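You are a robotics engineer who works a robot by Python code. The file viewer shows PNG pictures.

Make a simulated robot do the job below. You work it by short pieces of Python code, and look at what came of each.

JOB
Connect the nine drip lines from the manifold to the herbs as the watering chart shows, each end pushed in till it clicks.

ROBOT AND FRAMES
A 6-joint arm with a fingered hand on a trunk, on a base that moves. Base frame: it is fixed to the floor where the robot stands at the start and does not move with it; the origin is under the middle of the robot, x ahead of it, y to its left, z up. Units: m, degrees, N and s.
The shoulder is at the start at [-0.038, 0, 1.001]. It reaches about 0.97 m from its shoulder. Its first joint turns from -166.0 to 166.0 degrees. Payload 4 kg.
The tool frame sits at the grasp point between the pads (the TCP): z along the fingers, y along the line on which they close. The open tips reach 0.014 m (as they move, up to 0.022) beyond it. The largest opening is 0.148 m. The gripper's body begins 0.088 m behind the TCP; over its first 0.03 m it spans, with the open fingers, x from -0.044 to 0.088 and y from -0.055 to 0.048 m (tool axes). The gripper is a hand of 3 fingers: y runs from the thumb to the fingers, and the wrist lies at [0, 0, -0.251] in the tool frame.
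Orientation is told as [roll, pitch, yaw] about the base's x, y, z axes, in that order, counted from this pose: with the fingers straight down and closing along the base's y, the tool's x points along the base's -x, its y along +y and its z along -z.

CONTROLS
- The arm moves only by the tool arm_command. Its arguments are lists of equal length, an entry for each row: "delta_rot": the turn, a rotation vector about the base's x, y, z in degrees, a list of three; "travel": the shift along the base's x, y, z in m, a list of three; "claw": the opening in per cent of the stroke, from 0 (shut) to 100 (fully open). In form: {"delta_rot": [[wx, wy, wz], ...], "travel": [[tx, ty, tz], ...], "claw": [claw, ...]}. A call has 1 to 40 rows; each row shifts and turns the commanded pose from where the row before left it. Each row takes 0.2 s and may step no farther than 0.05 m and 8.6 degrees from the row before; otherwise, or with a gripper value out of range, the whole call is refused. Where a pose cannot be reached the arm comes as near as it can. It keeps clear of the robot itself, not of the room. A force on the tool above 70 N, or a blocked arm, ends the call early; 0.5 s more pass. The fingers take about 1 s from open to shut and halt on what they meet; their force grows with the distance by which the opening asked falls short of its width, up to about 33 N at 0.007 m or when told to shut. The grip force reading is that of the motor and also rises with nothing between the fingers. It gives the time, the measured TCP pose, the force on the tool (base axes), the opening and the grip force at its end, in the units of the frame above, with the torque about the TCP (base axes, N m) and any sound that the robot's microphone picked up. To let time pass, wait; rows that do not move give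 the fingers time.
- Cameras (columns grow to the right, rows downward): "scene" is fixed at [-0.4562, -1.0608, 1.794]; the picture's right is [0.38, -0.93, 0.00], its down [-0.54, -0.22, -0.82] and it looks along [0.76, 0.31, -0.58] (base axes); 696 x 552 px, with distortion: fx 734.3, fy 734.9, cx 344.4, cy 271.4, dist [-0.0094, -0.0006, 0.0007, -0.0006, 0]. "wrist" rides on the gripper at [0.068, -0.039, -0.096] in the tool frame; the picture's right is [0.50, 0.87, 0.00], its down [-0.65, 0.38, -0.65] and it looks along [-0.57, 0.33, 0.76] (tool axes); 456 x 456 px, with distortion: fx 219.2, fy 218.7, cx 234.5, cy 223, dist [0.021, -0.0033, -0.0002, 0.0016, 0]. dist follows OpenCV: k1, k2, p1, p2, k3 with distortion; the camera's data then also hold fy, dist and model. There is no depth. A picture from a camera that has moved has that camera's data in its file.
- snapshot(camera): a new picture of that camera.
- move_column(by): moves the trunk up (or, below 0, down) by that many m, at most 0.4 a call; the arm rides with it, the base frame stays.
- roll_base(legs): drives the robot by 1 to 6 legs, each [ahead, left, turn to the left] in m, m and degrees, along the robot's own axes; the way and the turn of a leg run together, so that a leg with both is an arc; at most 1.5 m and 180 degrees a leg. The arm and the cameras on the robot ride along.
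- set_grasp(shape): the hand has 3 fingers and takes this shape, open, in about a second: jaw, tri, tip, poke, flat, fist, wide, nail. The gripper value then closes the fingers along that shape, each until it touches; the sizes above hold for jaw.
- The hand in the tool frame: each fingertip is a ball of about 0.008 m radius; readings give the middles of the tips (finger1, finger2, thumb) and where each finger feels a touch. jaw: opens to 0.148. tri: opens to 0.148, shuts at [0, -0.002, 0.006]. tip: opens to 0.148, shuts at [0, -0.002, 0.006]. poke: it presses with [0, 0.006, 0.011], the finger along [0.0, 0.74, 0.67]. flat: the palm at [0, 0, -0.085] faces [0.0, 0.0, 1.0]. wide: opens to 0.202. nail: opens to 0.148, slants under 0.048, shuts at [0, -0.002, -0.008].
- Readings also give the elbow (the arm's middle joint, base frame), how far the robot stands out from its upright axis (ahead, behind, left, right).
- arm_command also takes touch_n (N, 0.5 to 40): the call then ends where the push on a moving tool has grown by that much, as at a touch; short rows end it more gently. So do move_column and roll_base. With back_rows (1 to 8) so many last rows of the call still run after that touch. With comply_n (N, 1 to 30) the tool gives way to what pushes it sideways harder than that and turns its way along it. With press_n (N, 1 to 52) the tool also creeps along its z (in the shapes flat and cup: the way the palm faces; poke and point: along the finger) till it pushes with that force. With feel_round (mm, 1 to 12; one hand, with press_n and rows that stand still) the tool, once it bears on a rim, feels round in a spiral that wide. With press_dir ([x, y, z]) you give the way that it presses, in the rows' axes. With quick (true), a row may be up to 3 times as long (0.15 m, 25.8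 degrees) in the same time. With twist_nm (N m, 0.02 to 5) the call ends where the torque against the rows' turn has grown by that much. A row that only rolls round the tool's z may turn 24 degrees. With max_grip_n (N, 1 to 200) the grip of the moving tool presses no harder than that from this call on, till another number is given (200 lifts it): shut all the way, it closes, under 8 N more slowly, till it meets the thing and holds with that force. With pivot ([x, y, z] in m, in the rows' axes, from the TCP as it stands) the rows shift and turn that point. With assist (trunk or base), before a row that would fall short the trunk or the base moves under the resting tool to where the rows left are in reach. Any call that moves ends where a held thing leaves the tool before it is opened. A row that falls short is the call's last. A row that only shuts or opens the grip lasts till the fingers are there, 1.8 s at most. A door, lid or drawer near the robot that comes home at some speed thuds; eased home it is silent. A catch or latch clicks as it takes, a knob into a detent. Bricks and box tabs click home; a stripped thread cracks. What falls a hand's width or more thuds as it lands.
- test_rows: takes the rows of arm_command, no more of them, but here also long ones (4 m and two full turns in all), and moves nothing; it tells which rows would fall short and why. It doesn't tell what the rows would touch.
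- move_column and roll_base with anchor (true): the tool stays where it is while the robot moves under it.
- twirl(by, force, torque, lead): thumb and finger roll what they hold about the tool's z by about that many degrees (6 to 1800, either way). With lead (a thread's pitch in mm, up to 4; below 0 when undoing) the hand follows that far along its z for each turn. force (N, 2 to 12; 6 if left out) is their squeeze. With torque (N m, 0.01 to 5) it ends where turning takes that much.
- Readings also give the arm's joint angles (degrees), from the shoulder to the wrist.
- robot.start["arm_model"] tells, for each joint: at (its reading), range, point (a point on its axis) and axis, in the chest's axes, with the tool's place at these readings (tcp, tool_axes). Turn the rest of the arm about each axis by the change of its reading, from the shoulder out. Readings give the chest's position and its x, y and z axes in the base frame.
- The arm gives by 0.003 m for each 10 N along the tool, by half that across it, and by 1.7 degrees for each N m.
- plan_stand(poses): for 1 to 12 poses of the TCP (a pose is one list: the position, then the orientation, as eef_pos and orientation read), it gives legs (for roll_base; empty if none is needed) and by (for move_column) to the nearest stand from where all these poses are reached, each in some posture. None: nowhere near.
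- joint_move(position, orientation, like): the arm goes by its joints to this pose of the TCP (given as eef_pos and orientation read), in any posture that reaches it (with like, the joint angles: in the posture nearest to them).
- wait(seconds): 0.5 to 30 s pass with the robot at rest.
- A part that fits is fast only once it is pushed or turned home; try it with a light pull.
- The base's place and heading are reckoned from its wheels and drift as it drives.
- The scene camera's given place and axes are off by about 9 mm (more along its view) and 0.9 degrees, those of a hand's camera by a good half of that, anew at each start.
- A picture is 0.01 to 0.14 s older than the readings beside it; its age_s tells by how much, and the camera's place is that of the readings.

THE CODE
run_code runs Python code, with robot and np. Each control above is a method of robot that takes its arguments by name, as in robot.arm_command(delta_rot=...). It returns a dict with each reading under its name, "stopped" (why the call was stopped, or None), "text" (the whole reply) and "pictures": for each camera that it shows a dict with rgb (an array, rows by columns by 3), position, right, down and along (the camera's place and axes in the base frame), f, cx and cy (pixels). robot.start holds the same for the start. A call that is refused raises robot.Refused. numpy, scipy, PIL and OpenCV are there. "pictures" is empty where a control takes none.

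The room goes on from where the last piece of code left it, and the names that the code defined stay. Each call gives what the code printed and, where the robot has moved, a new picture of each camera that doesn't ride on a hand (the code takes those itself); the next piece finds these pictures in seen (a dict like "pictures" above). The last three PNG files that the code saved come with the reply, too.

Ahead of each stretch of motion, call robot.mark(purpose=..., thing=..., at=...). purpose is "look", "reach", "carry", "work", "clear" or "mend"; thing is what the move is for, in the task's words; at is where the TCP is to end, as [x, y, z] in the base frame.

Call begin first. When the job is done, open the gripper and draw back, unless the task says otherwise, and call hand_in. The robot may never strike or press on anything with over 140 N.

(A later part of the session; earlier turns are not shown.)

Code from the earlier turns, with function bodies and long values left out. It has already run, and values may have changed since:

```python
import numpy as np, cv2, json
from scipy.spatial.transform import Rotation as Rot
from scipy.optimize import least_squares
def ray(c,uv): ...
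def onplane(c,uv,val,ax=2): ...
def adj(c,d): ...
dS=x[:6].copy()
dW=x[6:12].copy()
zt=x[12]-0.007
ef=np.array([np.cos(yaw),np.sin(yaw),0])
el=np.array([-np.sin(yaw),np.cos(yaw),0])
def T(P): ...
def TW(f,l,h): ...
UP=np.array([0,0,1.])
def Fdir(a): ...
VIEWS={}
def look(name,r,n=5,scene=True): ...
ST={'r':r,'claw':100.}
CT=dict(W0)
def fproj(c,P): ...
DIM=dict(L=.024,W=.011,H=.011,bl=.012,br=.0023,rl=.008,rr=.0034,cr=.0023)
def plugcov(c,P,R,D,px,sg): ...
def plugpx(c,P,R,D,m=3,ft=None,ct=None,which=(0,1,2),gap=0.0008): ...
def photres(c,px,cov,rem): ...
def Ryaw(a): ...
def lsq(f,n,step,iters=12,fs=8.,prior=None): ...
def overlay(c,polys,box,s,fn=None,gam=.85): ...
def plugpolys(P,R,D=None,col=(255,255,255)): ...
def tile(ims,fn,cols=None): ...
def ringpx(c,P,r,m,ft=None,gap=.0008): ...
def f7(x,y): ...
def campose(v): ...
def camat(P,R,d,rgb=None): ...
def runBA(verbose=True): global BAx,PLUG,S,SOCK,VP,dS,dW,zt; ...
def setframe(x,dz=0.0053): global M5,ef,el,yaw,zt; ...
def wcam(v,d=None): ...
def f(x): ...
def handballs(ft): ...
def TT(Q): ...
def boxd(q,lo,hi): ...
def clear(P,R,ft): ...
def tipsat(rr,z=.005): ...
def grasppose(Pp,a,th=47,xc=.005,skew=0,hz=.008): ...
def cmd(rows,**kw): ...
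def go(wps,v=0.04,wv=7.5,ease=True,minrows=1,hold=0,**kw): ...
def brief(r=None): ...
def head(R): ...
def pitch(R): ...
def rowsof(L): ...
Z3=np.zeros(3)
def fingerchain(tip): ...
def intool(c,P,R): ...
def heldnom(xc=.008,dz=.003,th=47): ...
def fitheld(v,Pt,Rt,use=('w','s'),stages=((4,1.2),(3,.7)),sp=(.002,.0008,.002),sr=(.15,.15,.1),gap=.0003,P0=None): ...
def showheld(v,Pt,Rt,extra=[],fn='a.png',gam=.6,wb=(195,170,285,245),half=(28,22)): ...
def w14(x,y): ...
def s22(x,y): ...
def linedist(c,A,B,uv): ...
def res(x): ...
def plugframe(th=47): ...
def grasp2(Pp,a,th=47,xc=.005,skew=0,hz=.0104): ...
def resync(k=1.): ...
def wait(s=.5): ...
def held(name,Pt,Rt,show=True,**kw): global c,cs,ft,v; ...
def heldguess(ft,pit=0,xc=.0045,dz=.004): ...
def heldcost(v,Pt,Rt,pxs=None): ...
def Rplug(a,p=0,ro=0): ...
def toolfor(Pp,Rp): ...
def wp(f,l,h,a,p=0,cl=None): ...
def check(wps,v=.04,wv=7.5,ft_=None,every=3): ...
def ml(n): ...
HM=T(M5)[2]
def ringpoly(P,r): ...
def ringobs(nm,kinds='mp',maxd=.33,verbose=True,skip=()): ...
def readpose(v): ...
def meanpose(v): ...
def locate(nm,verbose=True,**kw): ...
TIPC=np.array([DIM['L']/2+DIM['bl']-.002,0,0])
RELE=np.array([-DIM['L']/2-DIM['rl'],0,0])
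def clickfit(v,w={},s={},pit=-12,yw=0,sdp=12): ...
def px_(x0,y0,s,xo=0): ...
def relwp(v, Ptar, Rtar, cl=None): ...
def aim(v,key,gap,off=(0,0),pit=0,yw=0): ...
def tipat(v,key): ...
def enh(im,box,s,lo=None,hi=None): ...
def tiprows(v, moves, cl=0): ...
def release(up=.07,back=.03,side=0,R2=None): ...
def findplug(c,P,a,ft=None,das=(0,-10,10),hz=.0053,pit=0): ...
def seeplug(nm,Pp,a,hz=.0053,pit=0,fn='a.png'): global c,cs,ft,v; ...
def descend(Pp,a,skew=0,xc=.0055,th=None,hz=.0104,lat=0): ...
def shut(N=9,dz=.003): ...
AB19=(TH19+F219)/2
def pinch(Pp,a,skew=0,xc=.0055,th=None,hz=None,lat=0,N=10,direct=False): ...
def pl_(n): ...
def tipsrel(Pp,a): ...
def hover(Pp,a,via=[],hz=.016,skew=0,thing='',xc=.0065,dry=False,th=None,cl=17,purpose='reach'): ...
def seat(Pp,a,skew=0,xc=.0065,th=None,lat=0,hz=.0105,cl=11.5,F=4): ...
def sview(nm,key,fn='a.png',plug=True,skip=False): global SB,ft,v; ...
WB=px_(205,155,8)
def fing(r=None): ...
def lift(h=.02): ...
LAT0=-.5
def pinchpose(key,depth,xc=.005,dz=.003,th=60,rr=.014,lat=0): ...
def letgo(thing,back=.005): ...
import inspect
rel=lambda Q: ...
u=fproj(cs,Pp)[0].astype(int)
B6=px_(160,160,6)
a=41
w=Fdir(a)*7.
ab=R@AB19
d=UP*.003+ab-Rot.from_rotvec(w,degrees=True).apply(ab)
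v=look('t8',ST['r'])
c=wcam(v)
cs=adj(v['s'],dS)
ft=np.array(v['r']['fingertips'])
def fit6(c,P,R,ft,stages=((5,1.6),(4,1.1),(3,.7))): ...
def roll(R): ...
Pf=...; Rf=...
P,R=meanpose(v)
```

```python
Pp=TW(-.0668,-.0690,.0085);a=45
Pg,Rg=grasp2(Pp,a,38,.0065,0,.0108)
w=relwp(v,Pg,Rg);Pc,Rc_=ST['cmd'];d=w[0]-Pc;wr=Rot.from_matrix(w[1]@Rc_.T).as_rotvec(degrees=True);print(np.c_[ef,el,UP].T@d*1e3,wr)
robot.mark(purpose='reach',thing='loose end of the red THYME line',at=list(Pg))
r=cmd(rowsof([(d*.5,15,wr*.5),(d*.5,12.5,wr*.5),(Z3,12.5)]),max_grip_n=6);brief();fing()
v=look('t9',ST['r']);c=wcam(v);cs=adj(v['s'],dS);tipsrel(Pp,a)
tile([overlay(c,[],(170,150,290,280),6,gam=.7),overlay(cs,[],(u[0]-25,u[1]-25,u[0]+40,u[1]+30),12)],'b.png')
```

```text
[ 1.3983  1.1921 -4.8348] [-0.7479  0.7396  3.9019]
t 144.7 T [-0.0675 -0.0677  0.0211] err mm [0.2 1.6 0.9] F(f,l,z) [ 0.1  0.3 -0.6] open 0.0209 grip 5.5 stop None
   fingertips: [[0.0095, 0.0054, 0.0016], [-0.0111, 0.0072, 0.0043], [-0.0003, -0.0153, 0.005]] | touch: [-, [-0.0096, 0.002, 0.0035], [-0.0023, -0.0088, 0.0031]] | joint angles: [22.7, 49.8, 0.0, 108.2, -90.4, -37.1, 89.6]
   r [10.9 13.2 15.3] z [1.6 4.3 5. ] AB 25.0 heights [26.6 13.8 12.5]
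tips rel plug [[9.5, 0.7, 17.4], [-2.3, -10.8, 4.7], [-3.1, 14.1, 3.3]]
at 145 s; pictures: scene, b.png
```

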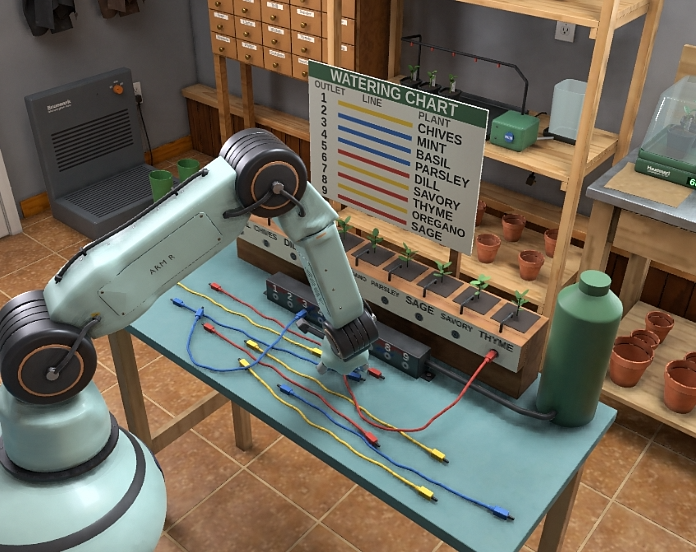

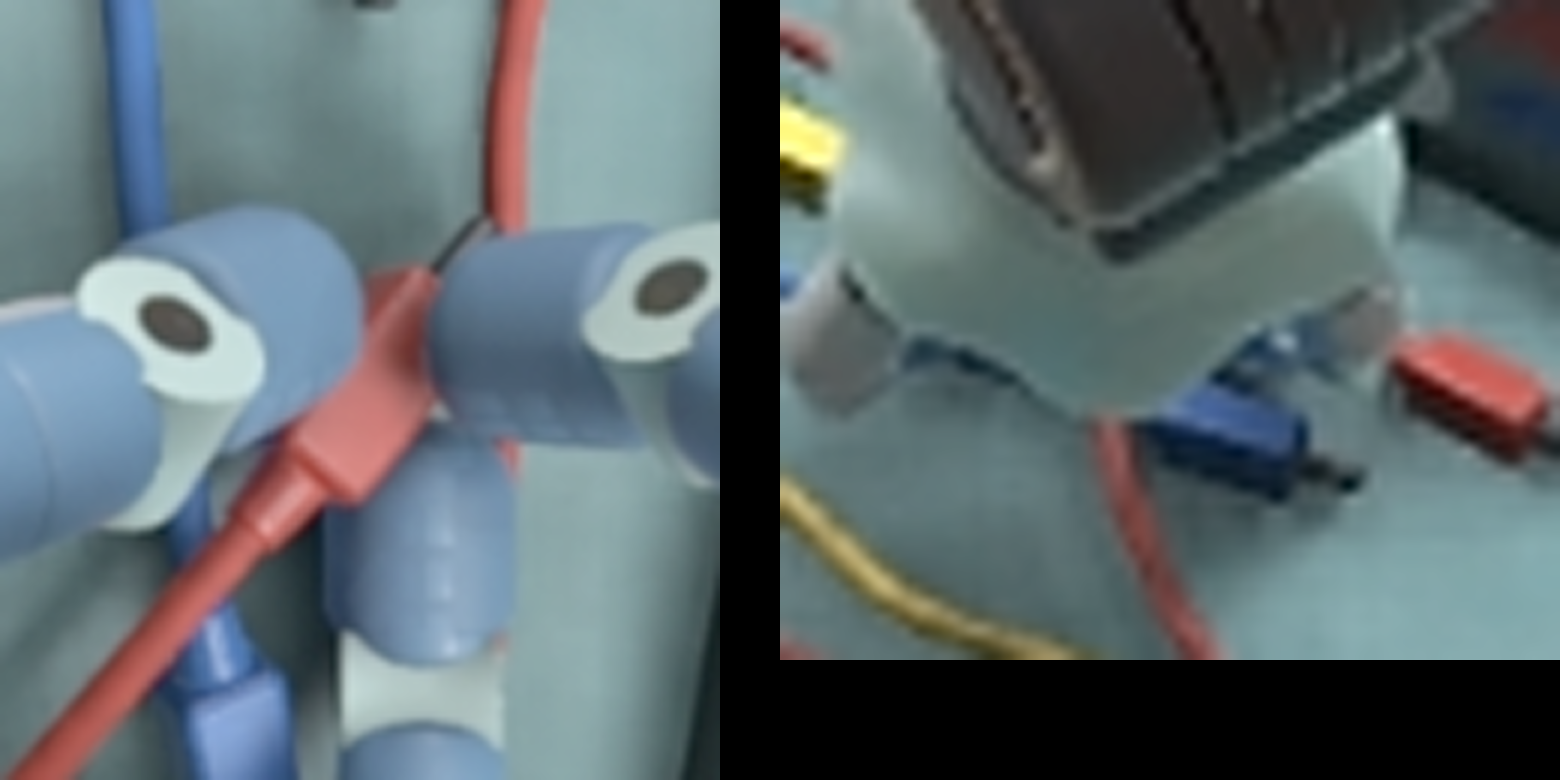

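```python
robot.mark(purpose='carry',thing='loose end of the red THYME line',at=list(SOCK[('m',6)]-ef*.03+UP*.012))
GC=10
r=lift(.017)
Pt,Rt=heldguess(r['fingertips'],0,.009,.004)
Rt=plugframe(45);Pt=(np.array(r['fingertips'][1])+r['fingertips'][2])/2+Rt@np.array([DIM['L']/2-.009,0,-.004])
Pt,Rt=held('u1',Pt,Rt,sp=(.002,.001,.002),sr=(.1,.3,.1),use=('w',))
```

```text
t 146.0 T [-0.0667 -0.0675  0.0381] err mm [1.  1.6 0.9] F(f,l,z) [-0.3  0.2 -0.3] open 0.0172 grip 5.6 stop None
   fingertips: [[0.0068, 0.0044, 0.0024], [-0.0111, 0.0072, 0.0043], [0.0009, -0.015, 0.0042]] | touch: [[0.0036, 0.0066, 0.0113], [-0.0087, 0.0012, 0.0046], [-0.002, -0.0081, 0.0039]] | joint angles: [22.7, 47.5, 0.0, 109.0, -92.3, -37.1, 92.1]
   r [ 8.1 13.2 15. ] z [2.4 4.3 4.2] AB 25.2 heights [41.2 30.8 30.9]
fit e 16.5 [0. 0.] in hand [ 6.5  1.5 -1.5] rpy [-9.7 -0.6 -5.3] tips [  3.8  -4.9  15.6  -3.7 -14.6   2.1  -6.4  10.1   6.4]
held at [-0.0667 -0.0651  0.0253] head 39.5 pitch -7.8 roll -10.4
at 146 s; pictures: scene, a.png
```

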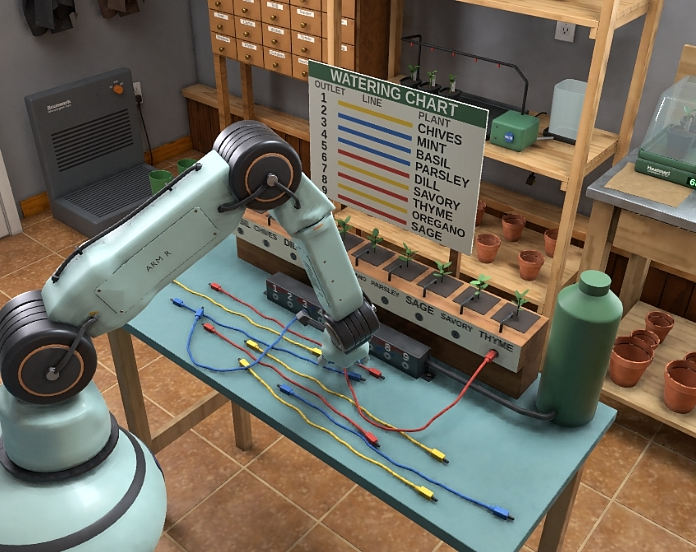

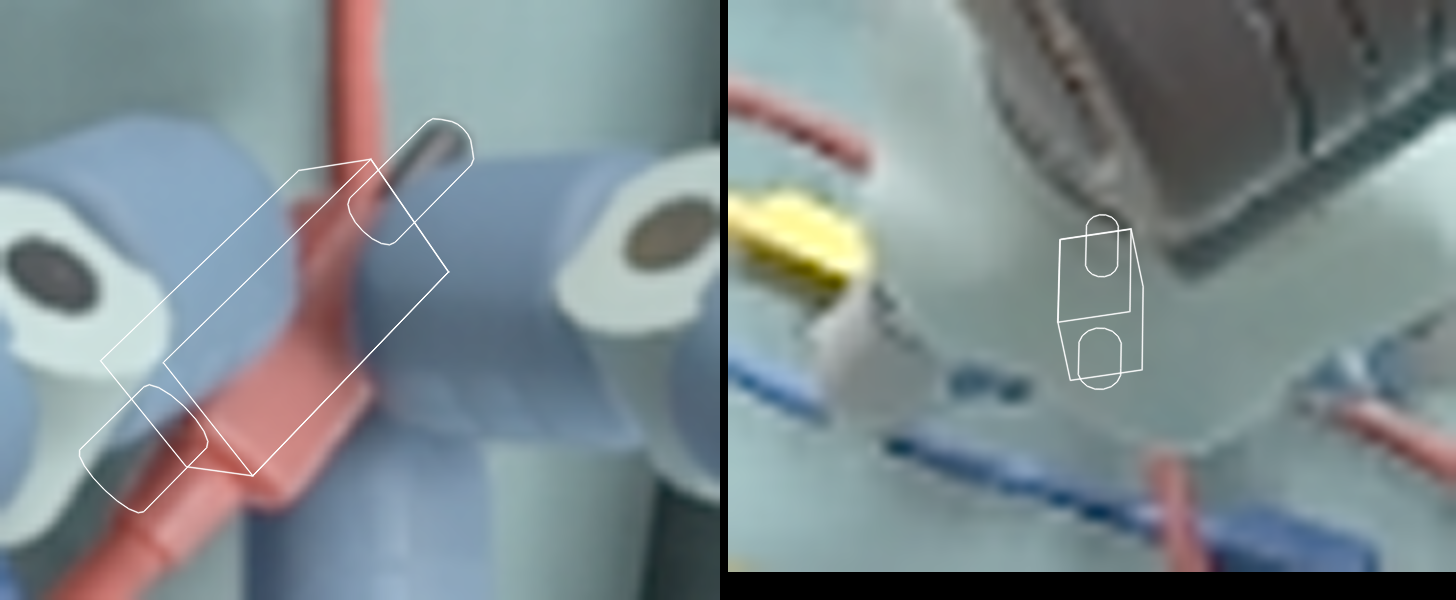

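```python
def clickfit(v,w={},s={},pit=-12,yw=0,sdp=12,xc=5.5,sdx=2.5,dz=4.3,sdz=1.5):
    P,R=meanpose(v);ft=np.array(v['r']['fingertips']);cw=intool(wcam(v),P,R);csn=intool(adj(v['s'],dS),P,R);Rn=plugframe();mid=(ft[1]+ft[2])/2
    L,W_,H=DIM['L']/2,DIM['W']/2,DIM['H']/2
    def g(x):
        Rt=Rn@Rot.from_euler('ZYX',[x[3],-x[4],x[5]],degrees=True).as_matrix();return mid+Rt@(np.array([L*1e3-x[0],x[1],-x[2]])*1e-3),Rt
    k=.0004
    pts={'tip':TIPC,'rel':RELE,'flt':np.array([L-k,W_-k,H-k]),'flb':np.array([L-k,W_-k,-H+k]),'frt':np.array([L-k,-W_+k,H-k]),'rrt':np.array([-L+k,-W_+k,H-k]),'rlt':np.array([-L+k,W_-k,H-k])}
    def res(x):
        Pt,Rt=g(x);r=[(x[0]-xc)/sdx,(x[1]-LAT0)/.7,(x[2]-dz)/sdz,(x[3]-yw)/6,(x[4]-pit)/sdp,x[5]/6]
        for cc,D_,sg in((cw,w,.6),(csn,s,.5)):
            for k,u in D_.items():
                if k in pts: r+=list((fproj(cc,Pt+Rt@pts[k])[0]-u)/(sg*(1 if k=='tip' else 1.5)))
                else: r.append(linedist(cc,Pt,Pt+Rt[:,0]*.02,u)/(sg*1.3))
        return r
    so=least_squares(res,[xc,0,dz,yw,pit,0]);print('xc,lat,dz,yaw,pitch,roll',so.x.round(1),'res',so.fun.round(1));return g(so.x)
W8=px_(195,170,8)
Pt,Rt=clickfit(v,w=dict(tip=W8(450,142),rel=W8(142,545),rrt=W8(280,500),rlt=W8(205,430),flt=W8(372,176),flb=W8(296,206)),xc=10,sdx=4,pit=-3,dz=3,sdz=2.5)
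showheld(v,Pt,Rt);print(TIPC,RELE)
```

```text
xc,lat,dz,yaw,pitch,roll [ 8.1 -0.2  1.7  3.8  1.5 -6.7] res [-0.5  0.4 -0.5  0.6  0.4 -1.1 -1.2  0.8  1.1 -0.9  1.   1.5 -1.4 -0.8  0.2  1.6  1.  -2.4]
held at [-0.0666 -0.0667  0.0284] head 48.6 pitch -7.4 roll -6.1
[0.0207 0.     0.    ] [-0.0187  0.      0.    ]
at 146 s; pictures: a.png
```

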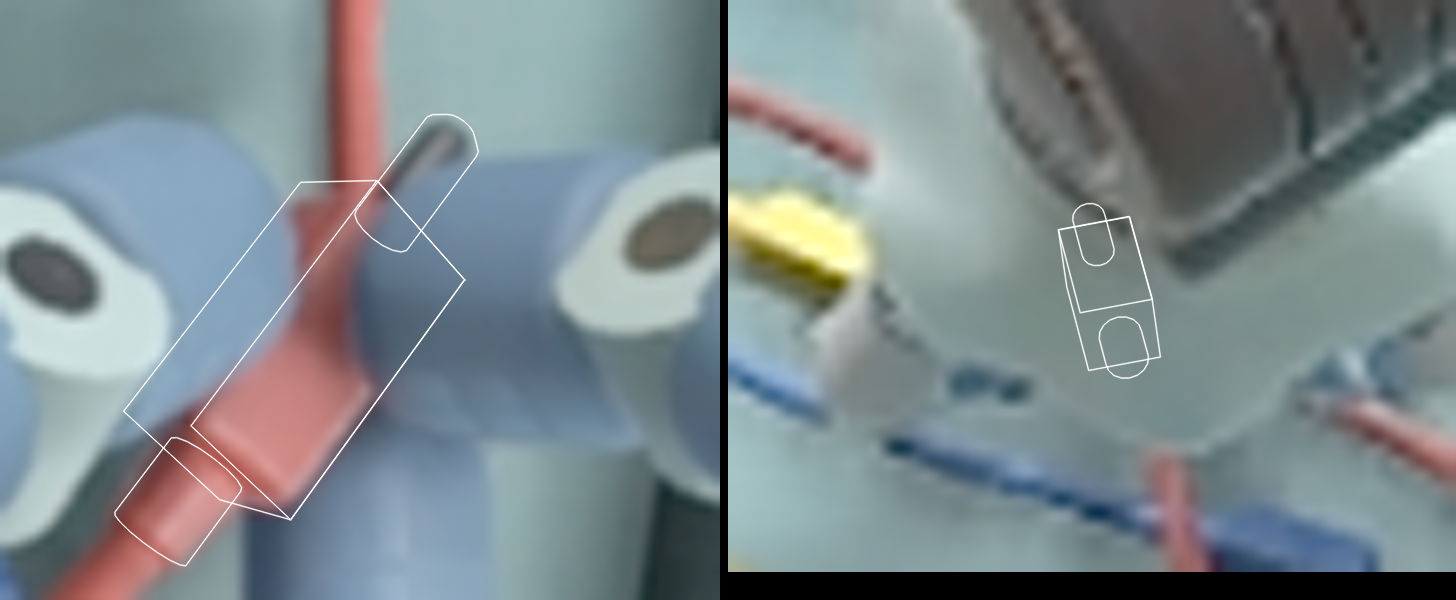

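```python
key=('m',6);resync()
def wpr(f,l,h,a,p=0,ro=0,cl=None): return (*toolfor(TW(f,l,h),Rplug(a,p,ro)),cl)
wps=[wpr(-.05,-.082,.028,18,-2,-3),wpr(-.031,ml(7),HM+.0005,0,1,-2)]
check(wps,v=.015,wv=6)
robot.mark(purpose='carry',thing='red THYME line to outlet 7',at=list(wps[-1][0]))
r=go(wps,v=.015,wv=6);brief();fing()
sview('u2',key)
```

```text
rows 10 min [ 14.  47.   0. 110. -88. -41.  72.] max [ 23.  49.   0. 120. -19. -36.  91.] step 9.1 ikerr 0.0000 {'table': (13.7, 'f22', 10), 'man': (16.0, 'f11', 10)}
t 148.5 T [-0.0351 -0.0909  0.0318] err mm [-1.6  0.7  0.8] F(f,l,z) [-0.9  0.2 -1.1] open 0.016 grip 3.6 stop None
   fingertips: [[0.0081, 0.0048, 0.0034], [-0.0102, 0.0082, 0.005], [0.0009, -0.015, 0.0042]] | touch: [-, [-0.0083, 0.0017, 0.0052], [-0.0014, -0.0079, 0.0055]] | joint angles: [14.1, 48.5, 0.0, 119.8, -19.2, -40.7, 72.5]
   r [ 9.4 13.1 15. ] z [3.4 5.  4.2] AB 25.7 heights [36.2 23.8 25.4]
located by 3 rings: shift [-0.2 -0.2 -0.1] sd [0.2 0.1 0.3] rot [ 0.01 -0.   -0.02] res 0.1
tip from socket (f,l,h) mm [-9.  -0.8  0.1]
at 148 s; pictures: scene, a.png
```

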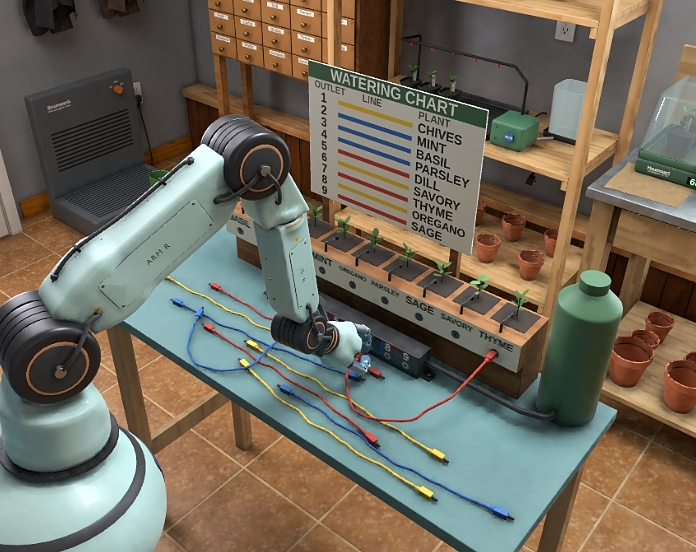

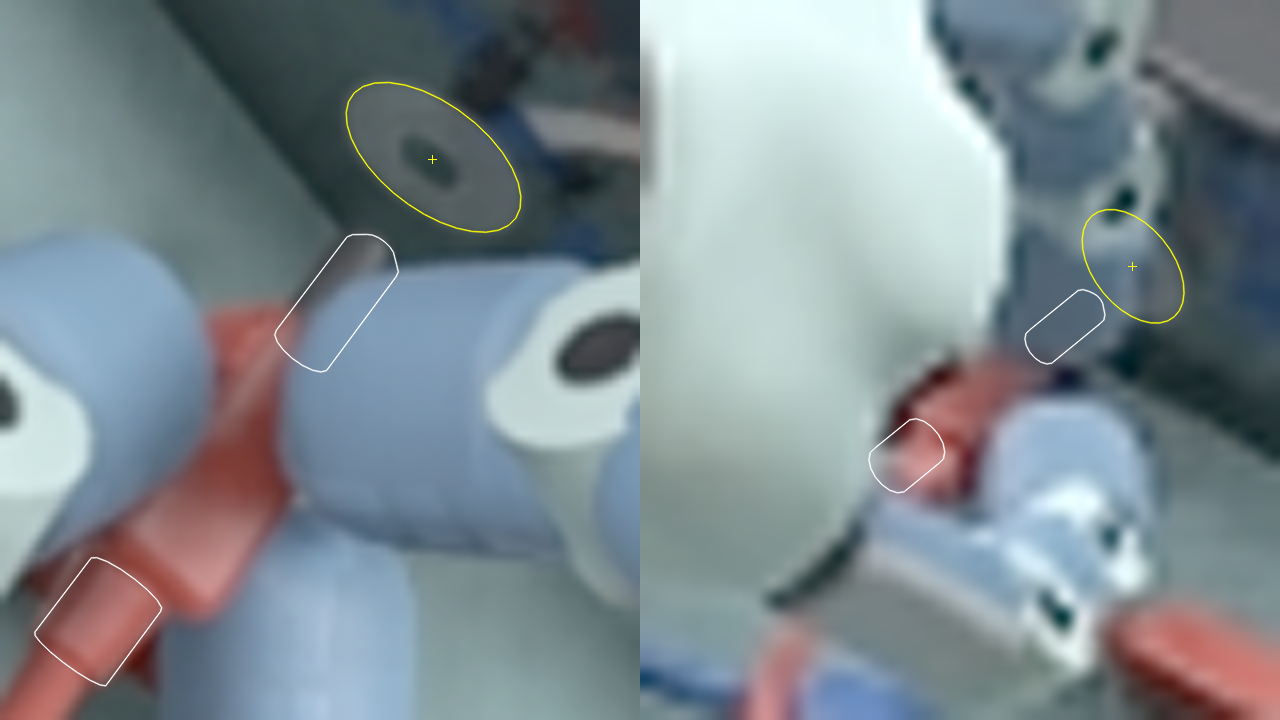

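```python
src=inspect.getsource(clickfit).replace("'rlt':np.array([-L+k,W_-k,H-k])}","'rlt':np.array([-L+k,W_-k,H-k]),'rlb':np.array([-L+k,W_-k,-H+k]),'rrb':np.array([-L+k,-W_+k,-H+k])}")
exec(src)
Pt,Rt=clickfit(v,w=dict(tip=WB(368,262),rel=WB(72,655),rrt=WB(207,610),rlt=WB(112,532),flt=WB(290,312),flb=WB(208,320),rlb=WB(30,582),rrb=WB(143,684)),xc=8,sdx=4,pit=0,dz=2.5,sdz=2.5)
showheld(v,Pt,Rt,wb=(200,175,280,250));tipat(v,key)
```

```text
xc,lat,dz,yaw,pitch,roll [ 11.1   1.3  -2.8   1.2  -3.6 -17.8] res [ 0.8  2.6 -2.1  0.2 -0.3 -3.  -1.8  2.8 -0.2  2.6  0.8  3.4 -1.1  1.  -1.4 -1.4  1.4  1.3  2.8 -4.1  1.4 -6. ]
held at [-0.0339 -0.0886  0.0255] head -2.0 pitch -4.6 roll -13.0
tip from socket (f,l,h) mm [-11.2   0.2   2.2]
at 148 s; pictures: a.png
```

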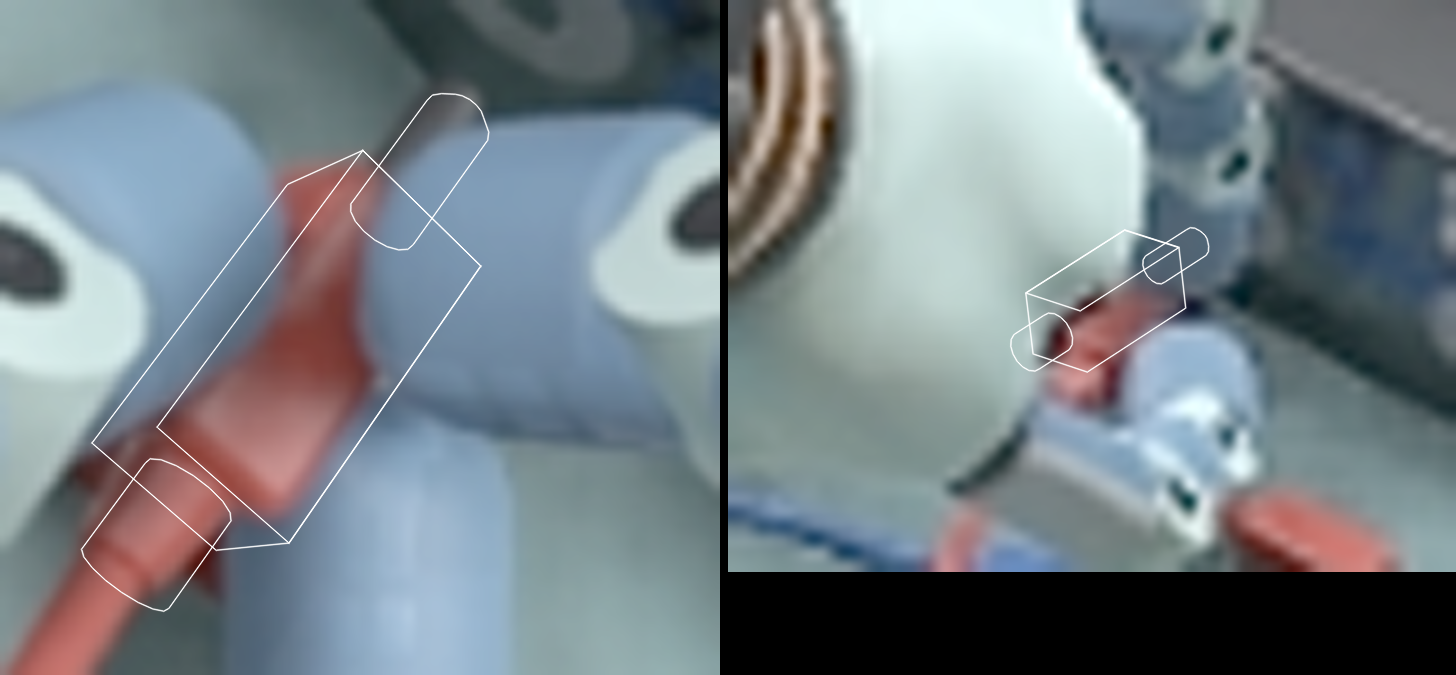

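```python
Pt,Rt=clickfit(v,w=dict(tip=WB(368,262),rel=WB(72,655),rrt=WB(207,610),rlt=WB(112,532),flt=WB(290,312),flb=WB(208,320)),s=dict(ax=SB(925,462)),xc=8,sdx=4,pit=0,dz=2.5,sdz=2.5)
showheld(v,Pt,Rt,wb=(200,175,280,250));tipat(v,key)
```

```text
xc,lat,dz,yaw,pitch,roll [ 7.9 -0.6  3.9  3.3  1.2 -8.6] res [-0.  -0.1  0.5  0.6  0.1 -1.4 -1.4  0.8 -0.1 -0.7 -0.1  1.7  0.3  0.4 -0.  -1.   2.  -1.5  0.3]
held at [-0.0308 -0.0914  0.0193] head -0.3 pitch 0.4 roll -3.9
tip from socket (f,l,h) mm [-8.1 -1.8 -2. ]
at 148 s; pictures: a.png
```

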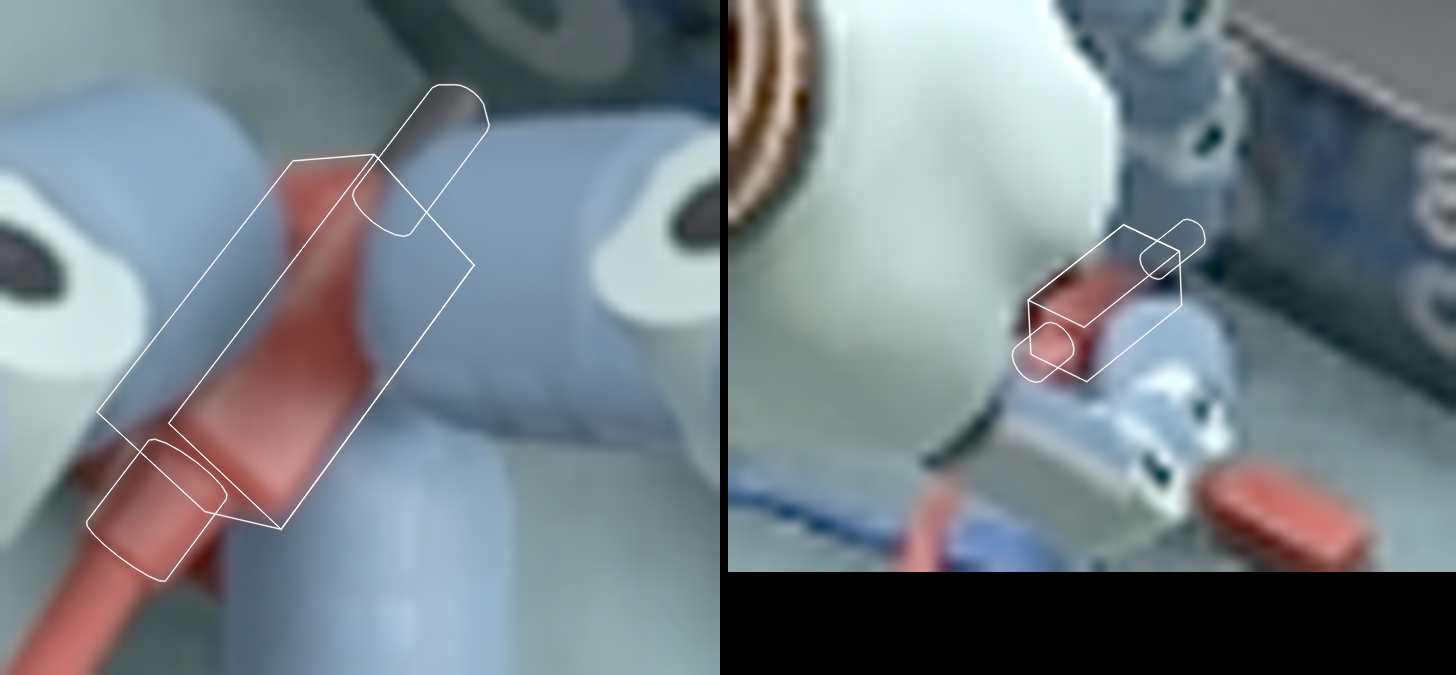

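```python
robot.mark(purpose='work',thing='red THYME line into outlet 7',at=list(SOCK[key]-ef*.015+UP*.01))
w=aim(v,key,.0015,pit=1);w=(w[0],w[1],8.5)
r=go([w],v=.004,wv=3,max_grip_n=7);brief();fing()
sview('u3',key,skip=True)
```

```text
t 149.4 T [-0.0276 -0.0889  0.0332] err mm [-0.4  0.7  0.5] F(f,l,z) [-0.1 -0.   0. ] open 0.015 grip 6.8 stop None
   fingertips: [[0.0052, 0.0029, 0.0022], [-0.01, 0.008, 0.0055], [0.0009, -0.015, 0.0042]] | touch: [[0.0009, 0.0069, 0.0105], [-0.0085, 0.0029, 0.0046], [-0.0012, -0.0078, 0.0046]] | joint angles: [13.7, 48.7, 0.0, 119.1, -18.7, -40.9, 72.5]
   r [ 6.  12.8 15. ] z [2.2 5.5 4.2] AB 25.5 heights [36.  24.9 26.8]
located by 2 rings: shift [ 0.  -0.7  0.1] sd [0.3 0.2 0.4] rot [ 0.   -0.   -0.01] res 0.1
tip from socket (f,l,h) mm [-1.1  0.   0.5]
at 149 s; pictures: scene, a.png
```

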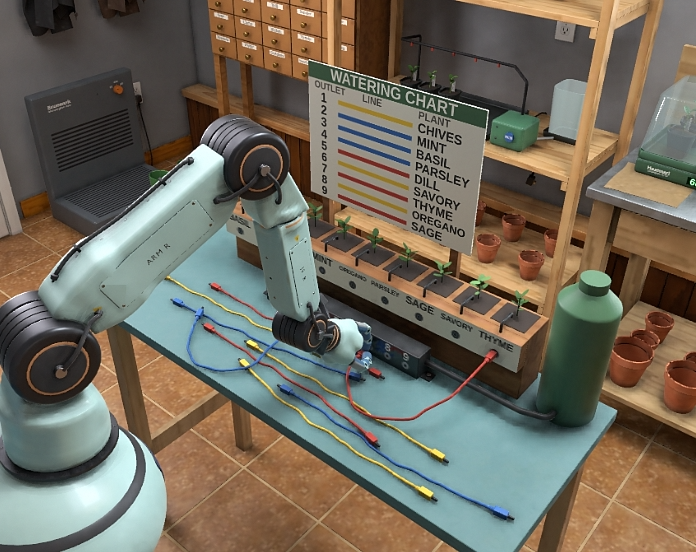

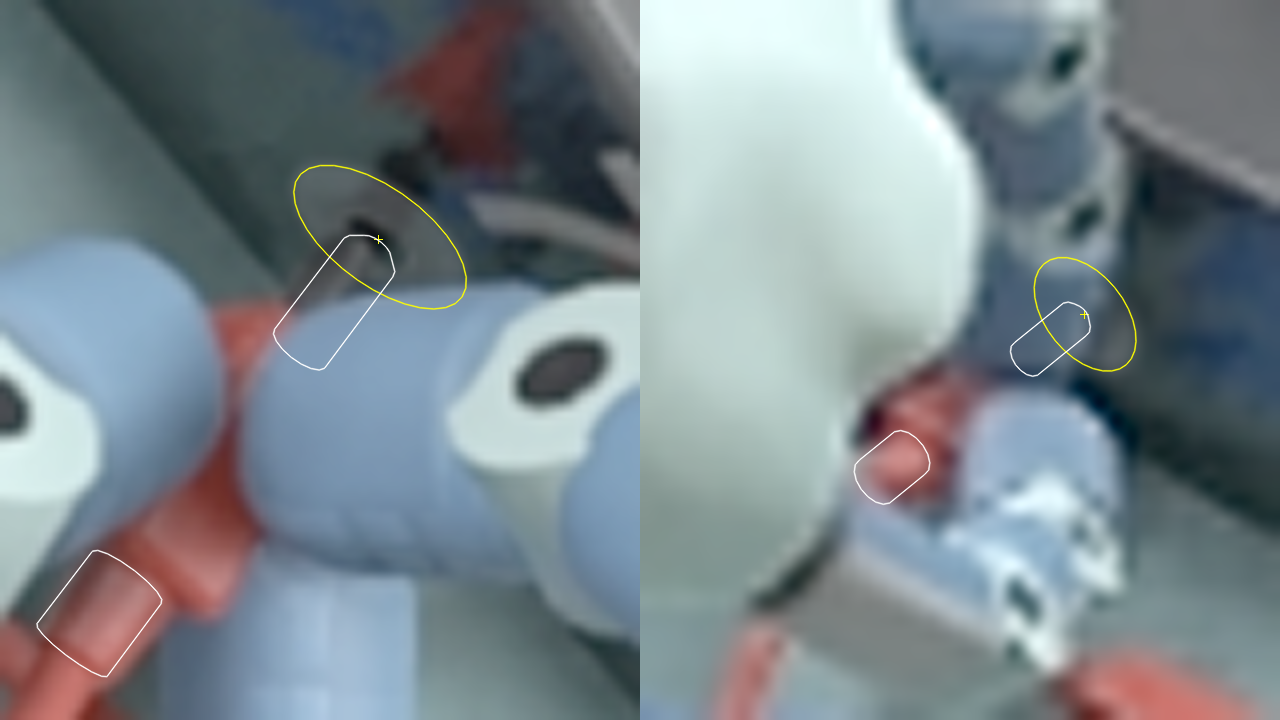

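```python
r=cmd(rowsof([(ef*.002,8.5)]*3),touch_n=3);brief();fing()
sview('u4',key,skip=True)
```

```text
t 150.5 T [-0.0251 -0.0885  0.0328] err mm [0. 0. 0.] F(f,l,z) [-0.3 -0.3  0. ] open 0.0149 grip 4.8 stop stopped in row 3: the force on the tool changed by as much as was asked; the commanded pose now lies on the row's line, as far along as the tool got
   fingertips: [[0.0057, 0.0028, 0.0032], [-0.0102, 0.0054, 0.0042], [-0.0002, -0.0125, 0.0042]] | touch: [-, [-0.0068, -0.0001, 0.0038], [-0.0007, -0.0105, 0.0045]] | joint angles: [13.7, 48.7, 0.0, 118.8, -18.8, -40.6, 72.6] | stopped in row 3: the force on the tool changed by as much as was asked; the commanded pose now lies on the row's line, as far along as the tool got
   r [ 6.3 11.5 12.5] z [3.2 4.2 4.2] AB 20.5 heights [35.3 24.6 26.3]
located by 2 rings: shift [-0.8 -0.9  0.4] sd [0.3 0.2 0.4] rot [ 0.01 -0.   -0.01] res 0.2
tip from socket (f,l,h) mm [ 0.5 -0.1  0.5]
at 151 s; pictures: scene, a.png
```

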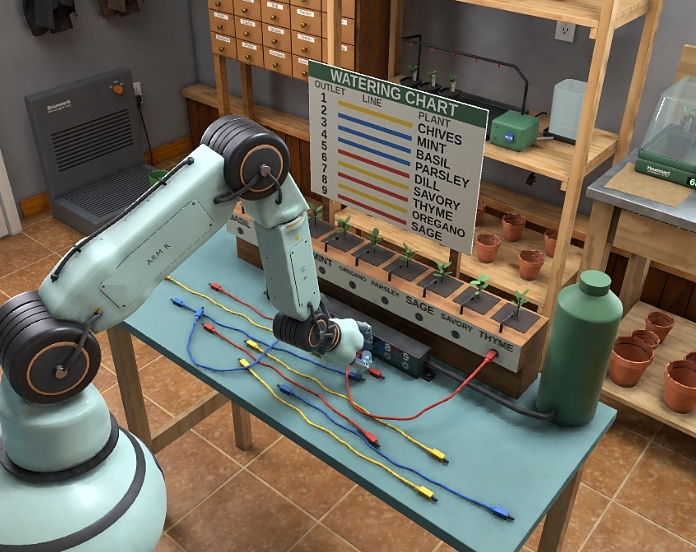

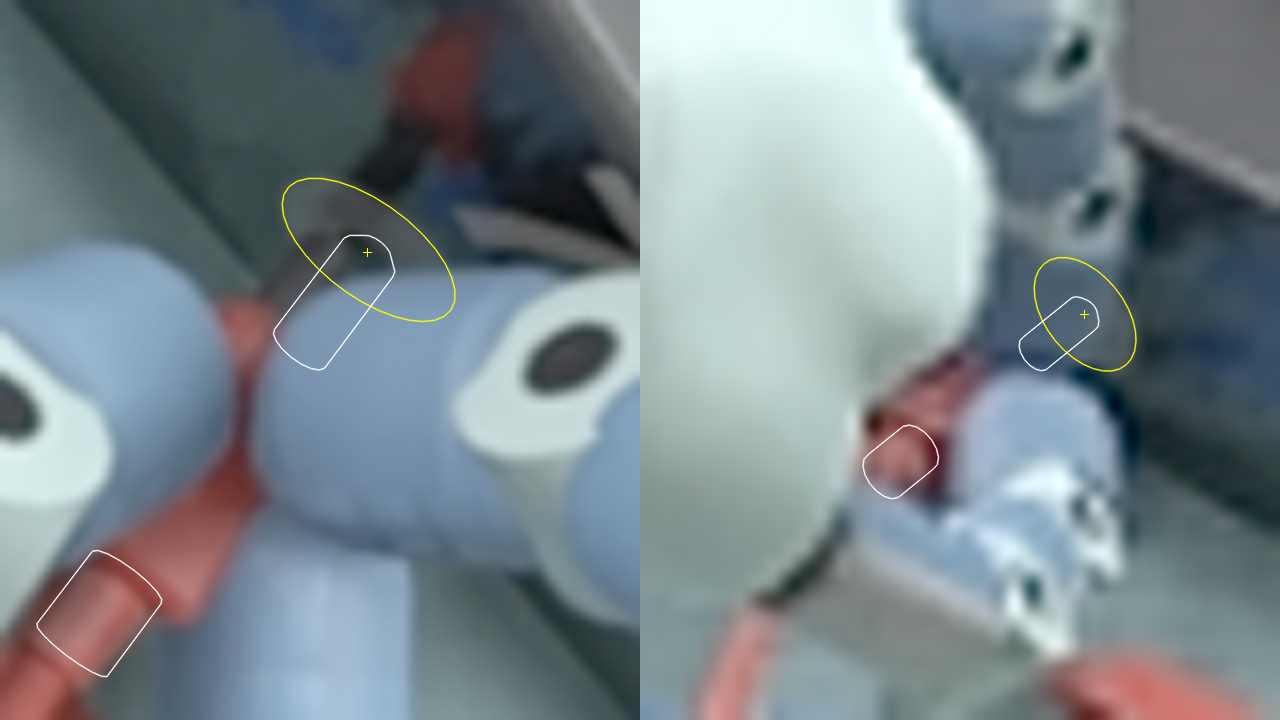

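```python
def onf(c,uv,key,f):
    o,d=ray(c,uv);Q=o+d*((SOCK[key]@ef+f)-o@ef)/(d@ef);q=Q-SOCK[key];return (np.array([q@ef,q@el,q[2]])*1e3).round(1)
c=wcam(v)
print(onf(c,WB(318,256),key,-.002))
tile([enh(VIEWS['u3']['w']['rgb'],(225,168,265,205),16,hi=130),enh(v['w']['rgb'],(225,168,265,205),16,hi=130)],'b.png')
Pt,Rt=clickfit(v,w=dict(tip=WB(318,256),rel=WB(62,660),rrt=WB(192,618),rlt=WB(108,540)),xc=8,sdx=2,pit=-5,dz=4,sdz=1.5)
showheld(v,Pt,Rt,wb=(200,175,280,250));tipat(v,key)
```

```text
[-2.   1.7 -3.1]
xc,lat,dz,yaw,pitch,roll [ 7.6 -0.1  4.9  5.5 -3.2 -0.6] res [-0.2  0.6  0.6  0.9  0.1 -0.1 -0.   0.2 -0.1 -0.7  0.3  0.5  0.2  0.3]
held at [-0.0231 -0.0885  0.02  ] head 2.3 pitch -3.1 roll 4.0
tip from socket (f,l,h) mm [-0.4  2.  -2.7]
at 151 s; pictures: b.png, a.png
```

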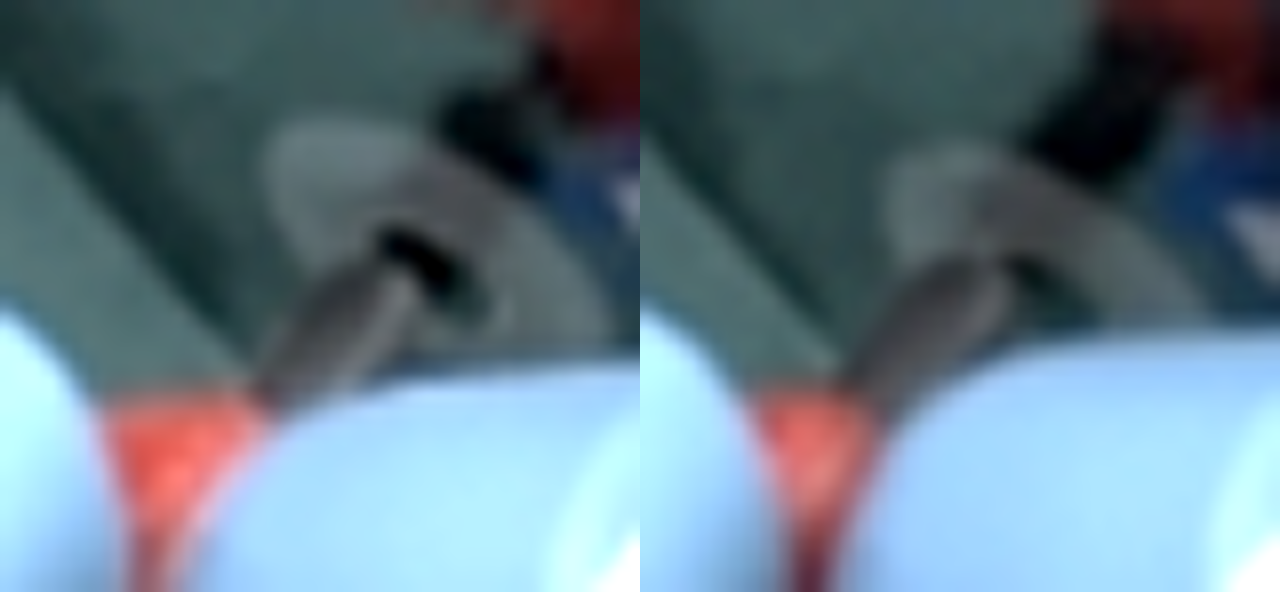

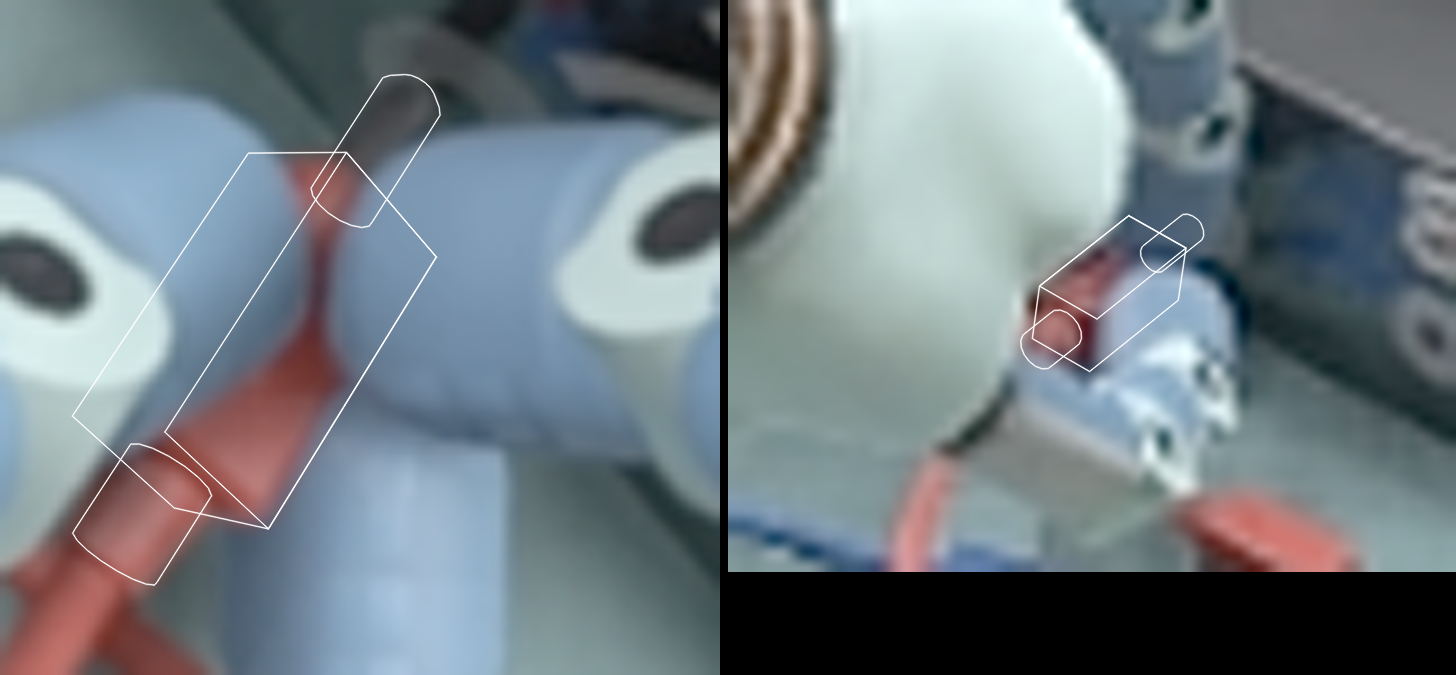

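```python
print(onf(c,px_(225,168,16,640)(975,250),key,0))
d=-el*.0018+UP*.003
r=cmd(rowsof([(-ef*.0005+d*.5,8.5),(d*.5,8.5),(Z3,8.5)]));brief();fing()
sview('u5',key,skip=True)
tile([enh(VIEWS['u4']['w']['rgb'],(225,168,265,205),16,hi=130),enh(v['w']['rgb'],(225,168,265,205),16,hi=130)],'b.png')
```

```text
[ 0.   2.8 -2.6]
t 152.4 T [-0.0269 -0.0922  0.0362] err mm [-1.9 -1.4  0.4] F(f,l,z) [ 0.3 -0.2 -0.1] open 0.0118 grip 1.1 stop None
   fingertips: [[0.0105, 0.0055, 0.0053], [-0.0111, 0.0069, 0.0041], [0.0008, -0.0131, 0.0062]] | touch: [-, [-0.0079, -0.0005, 0.005], [-0.0011, -0.0108, 0.0061]] | joint angles: [14.0, 48.2, 0.0, 119.1, -19.3, -40.5, 72.8]
   r [11.8 13.1 13.1] z [5.3 4.1 6.2] AB 23.4 heights [41.2 27.8 28.9]
located by 2 rings: shift [ 0.1 -0.6  0.4] sd [0.3 0.2 0.4] rot [ 0.01 -0.   -0.01] res 0.1
tip from socket (f,l,h) mm [-1.6 -0.3  0.8]
at 152 s; pictures: scene, a.png, b.png
```

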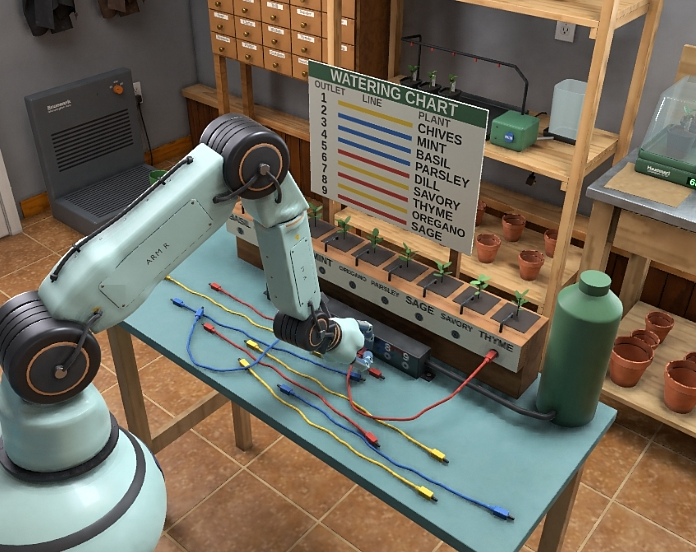

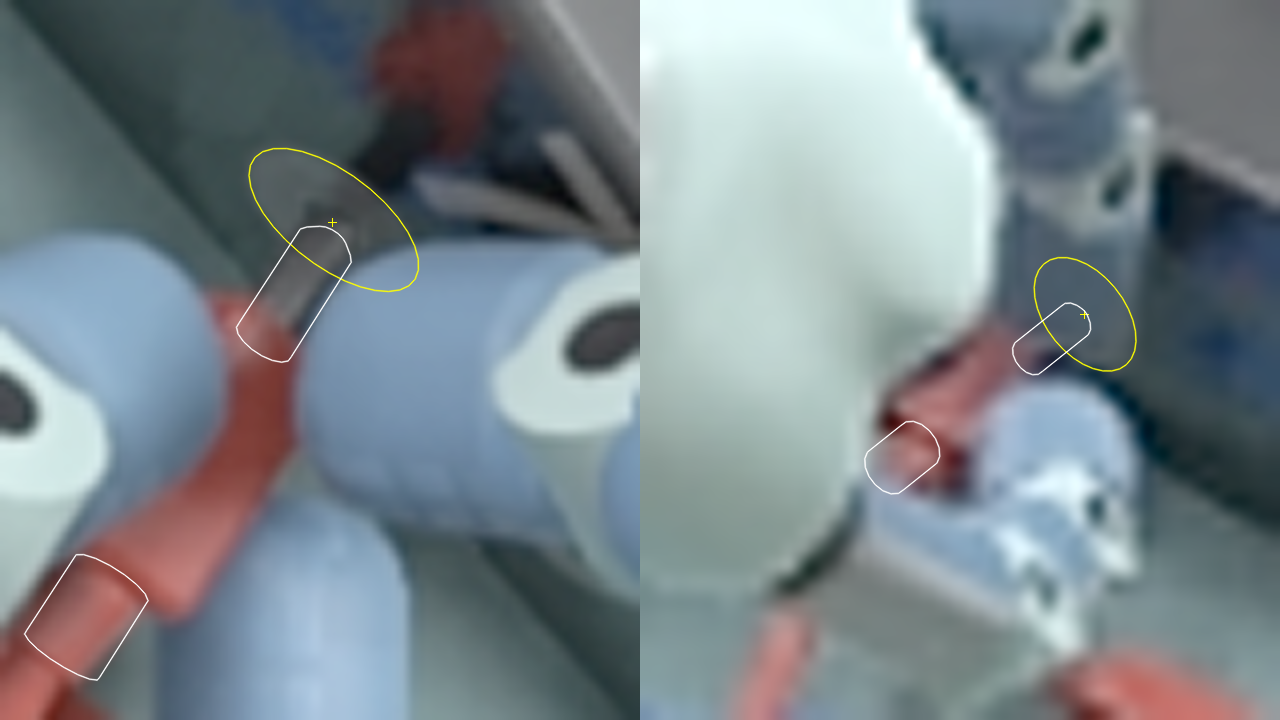

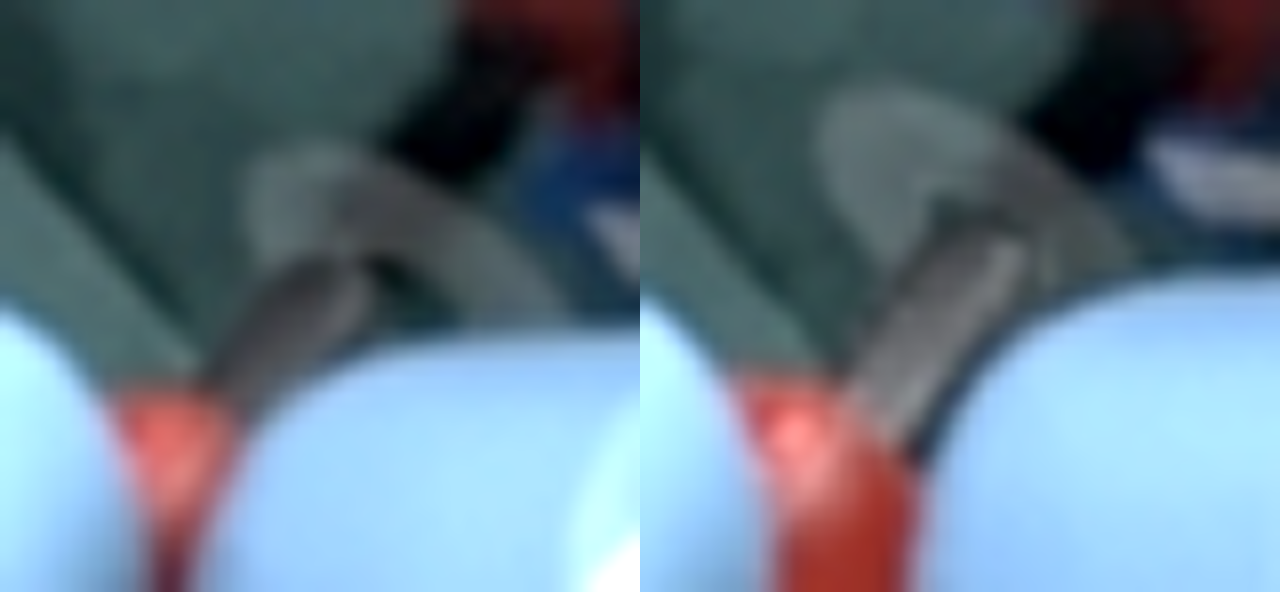

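```python
r=cmd(rowsof([(ef*.002+el*.0003,7),(ef*.002,7),(ef*.002,7),(ef*.001,7)]),touch_n=3);brief();fing()
sview('u6',key,skip=True)
```

```text
t 153.6 T [-0.0261 -0.0924  0.0356] err mm [0. 0. 0.] F(f,l,z) [-0.3 -0.6 -0.9] open 0.0089 grip 1.8 stop stopped in row 3: the force on the tool changed by as much as was asked; the commanded pose now lies on the row's line, as far along as the tool got
   fingertips: [[0.0076, 0.0058, 0.0056], [-0.01, 0.0058, 0.0058], [0.0008, -0.0131, 0.0062]] | touch: [-, [-0.0082, 0.0007, 0.005], [-0.0003, -0.0099, 0.0059]] | joint angles: [13.9, 48.3, 0.0, 118.8, -19.3, -40.2, 72.9] | stopped in row 3: the force on the tool changed by as much as was asked; the commanded pose now lies on the row's line, as far along as the tool got
   r [ 9.5 11.6 13.1] z [5.6 5.8 6.2] AB 21.8 heights [38.5 26.5 28.3]
located by 2 rings: shift [1.  0.2 0.4] sd [0.3 0.2 0.4] rot [ 0.02 -0.01 -0.04] res 0.1
tip from socket (f,l,h) mm [ 0.4 -0.1  0.6]
at 154 s; pictures: scene, a.png
```

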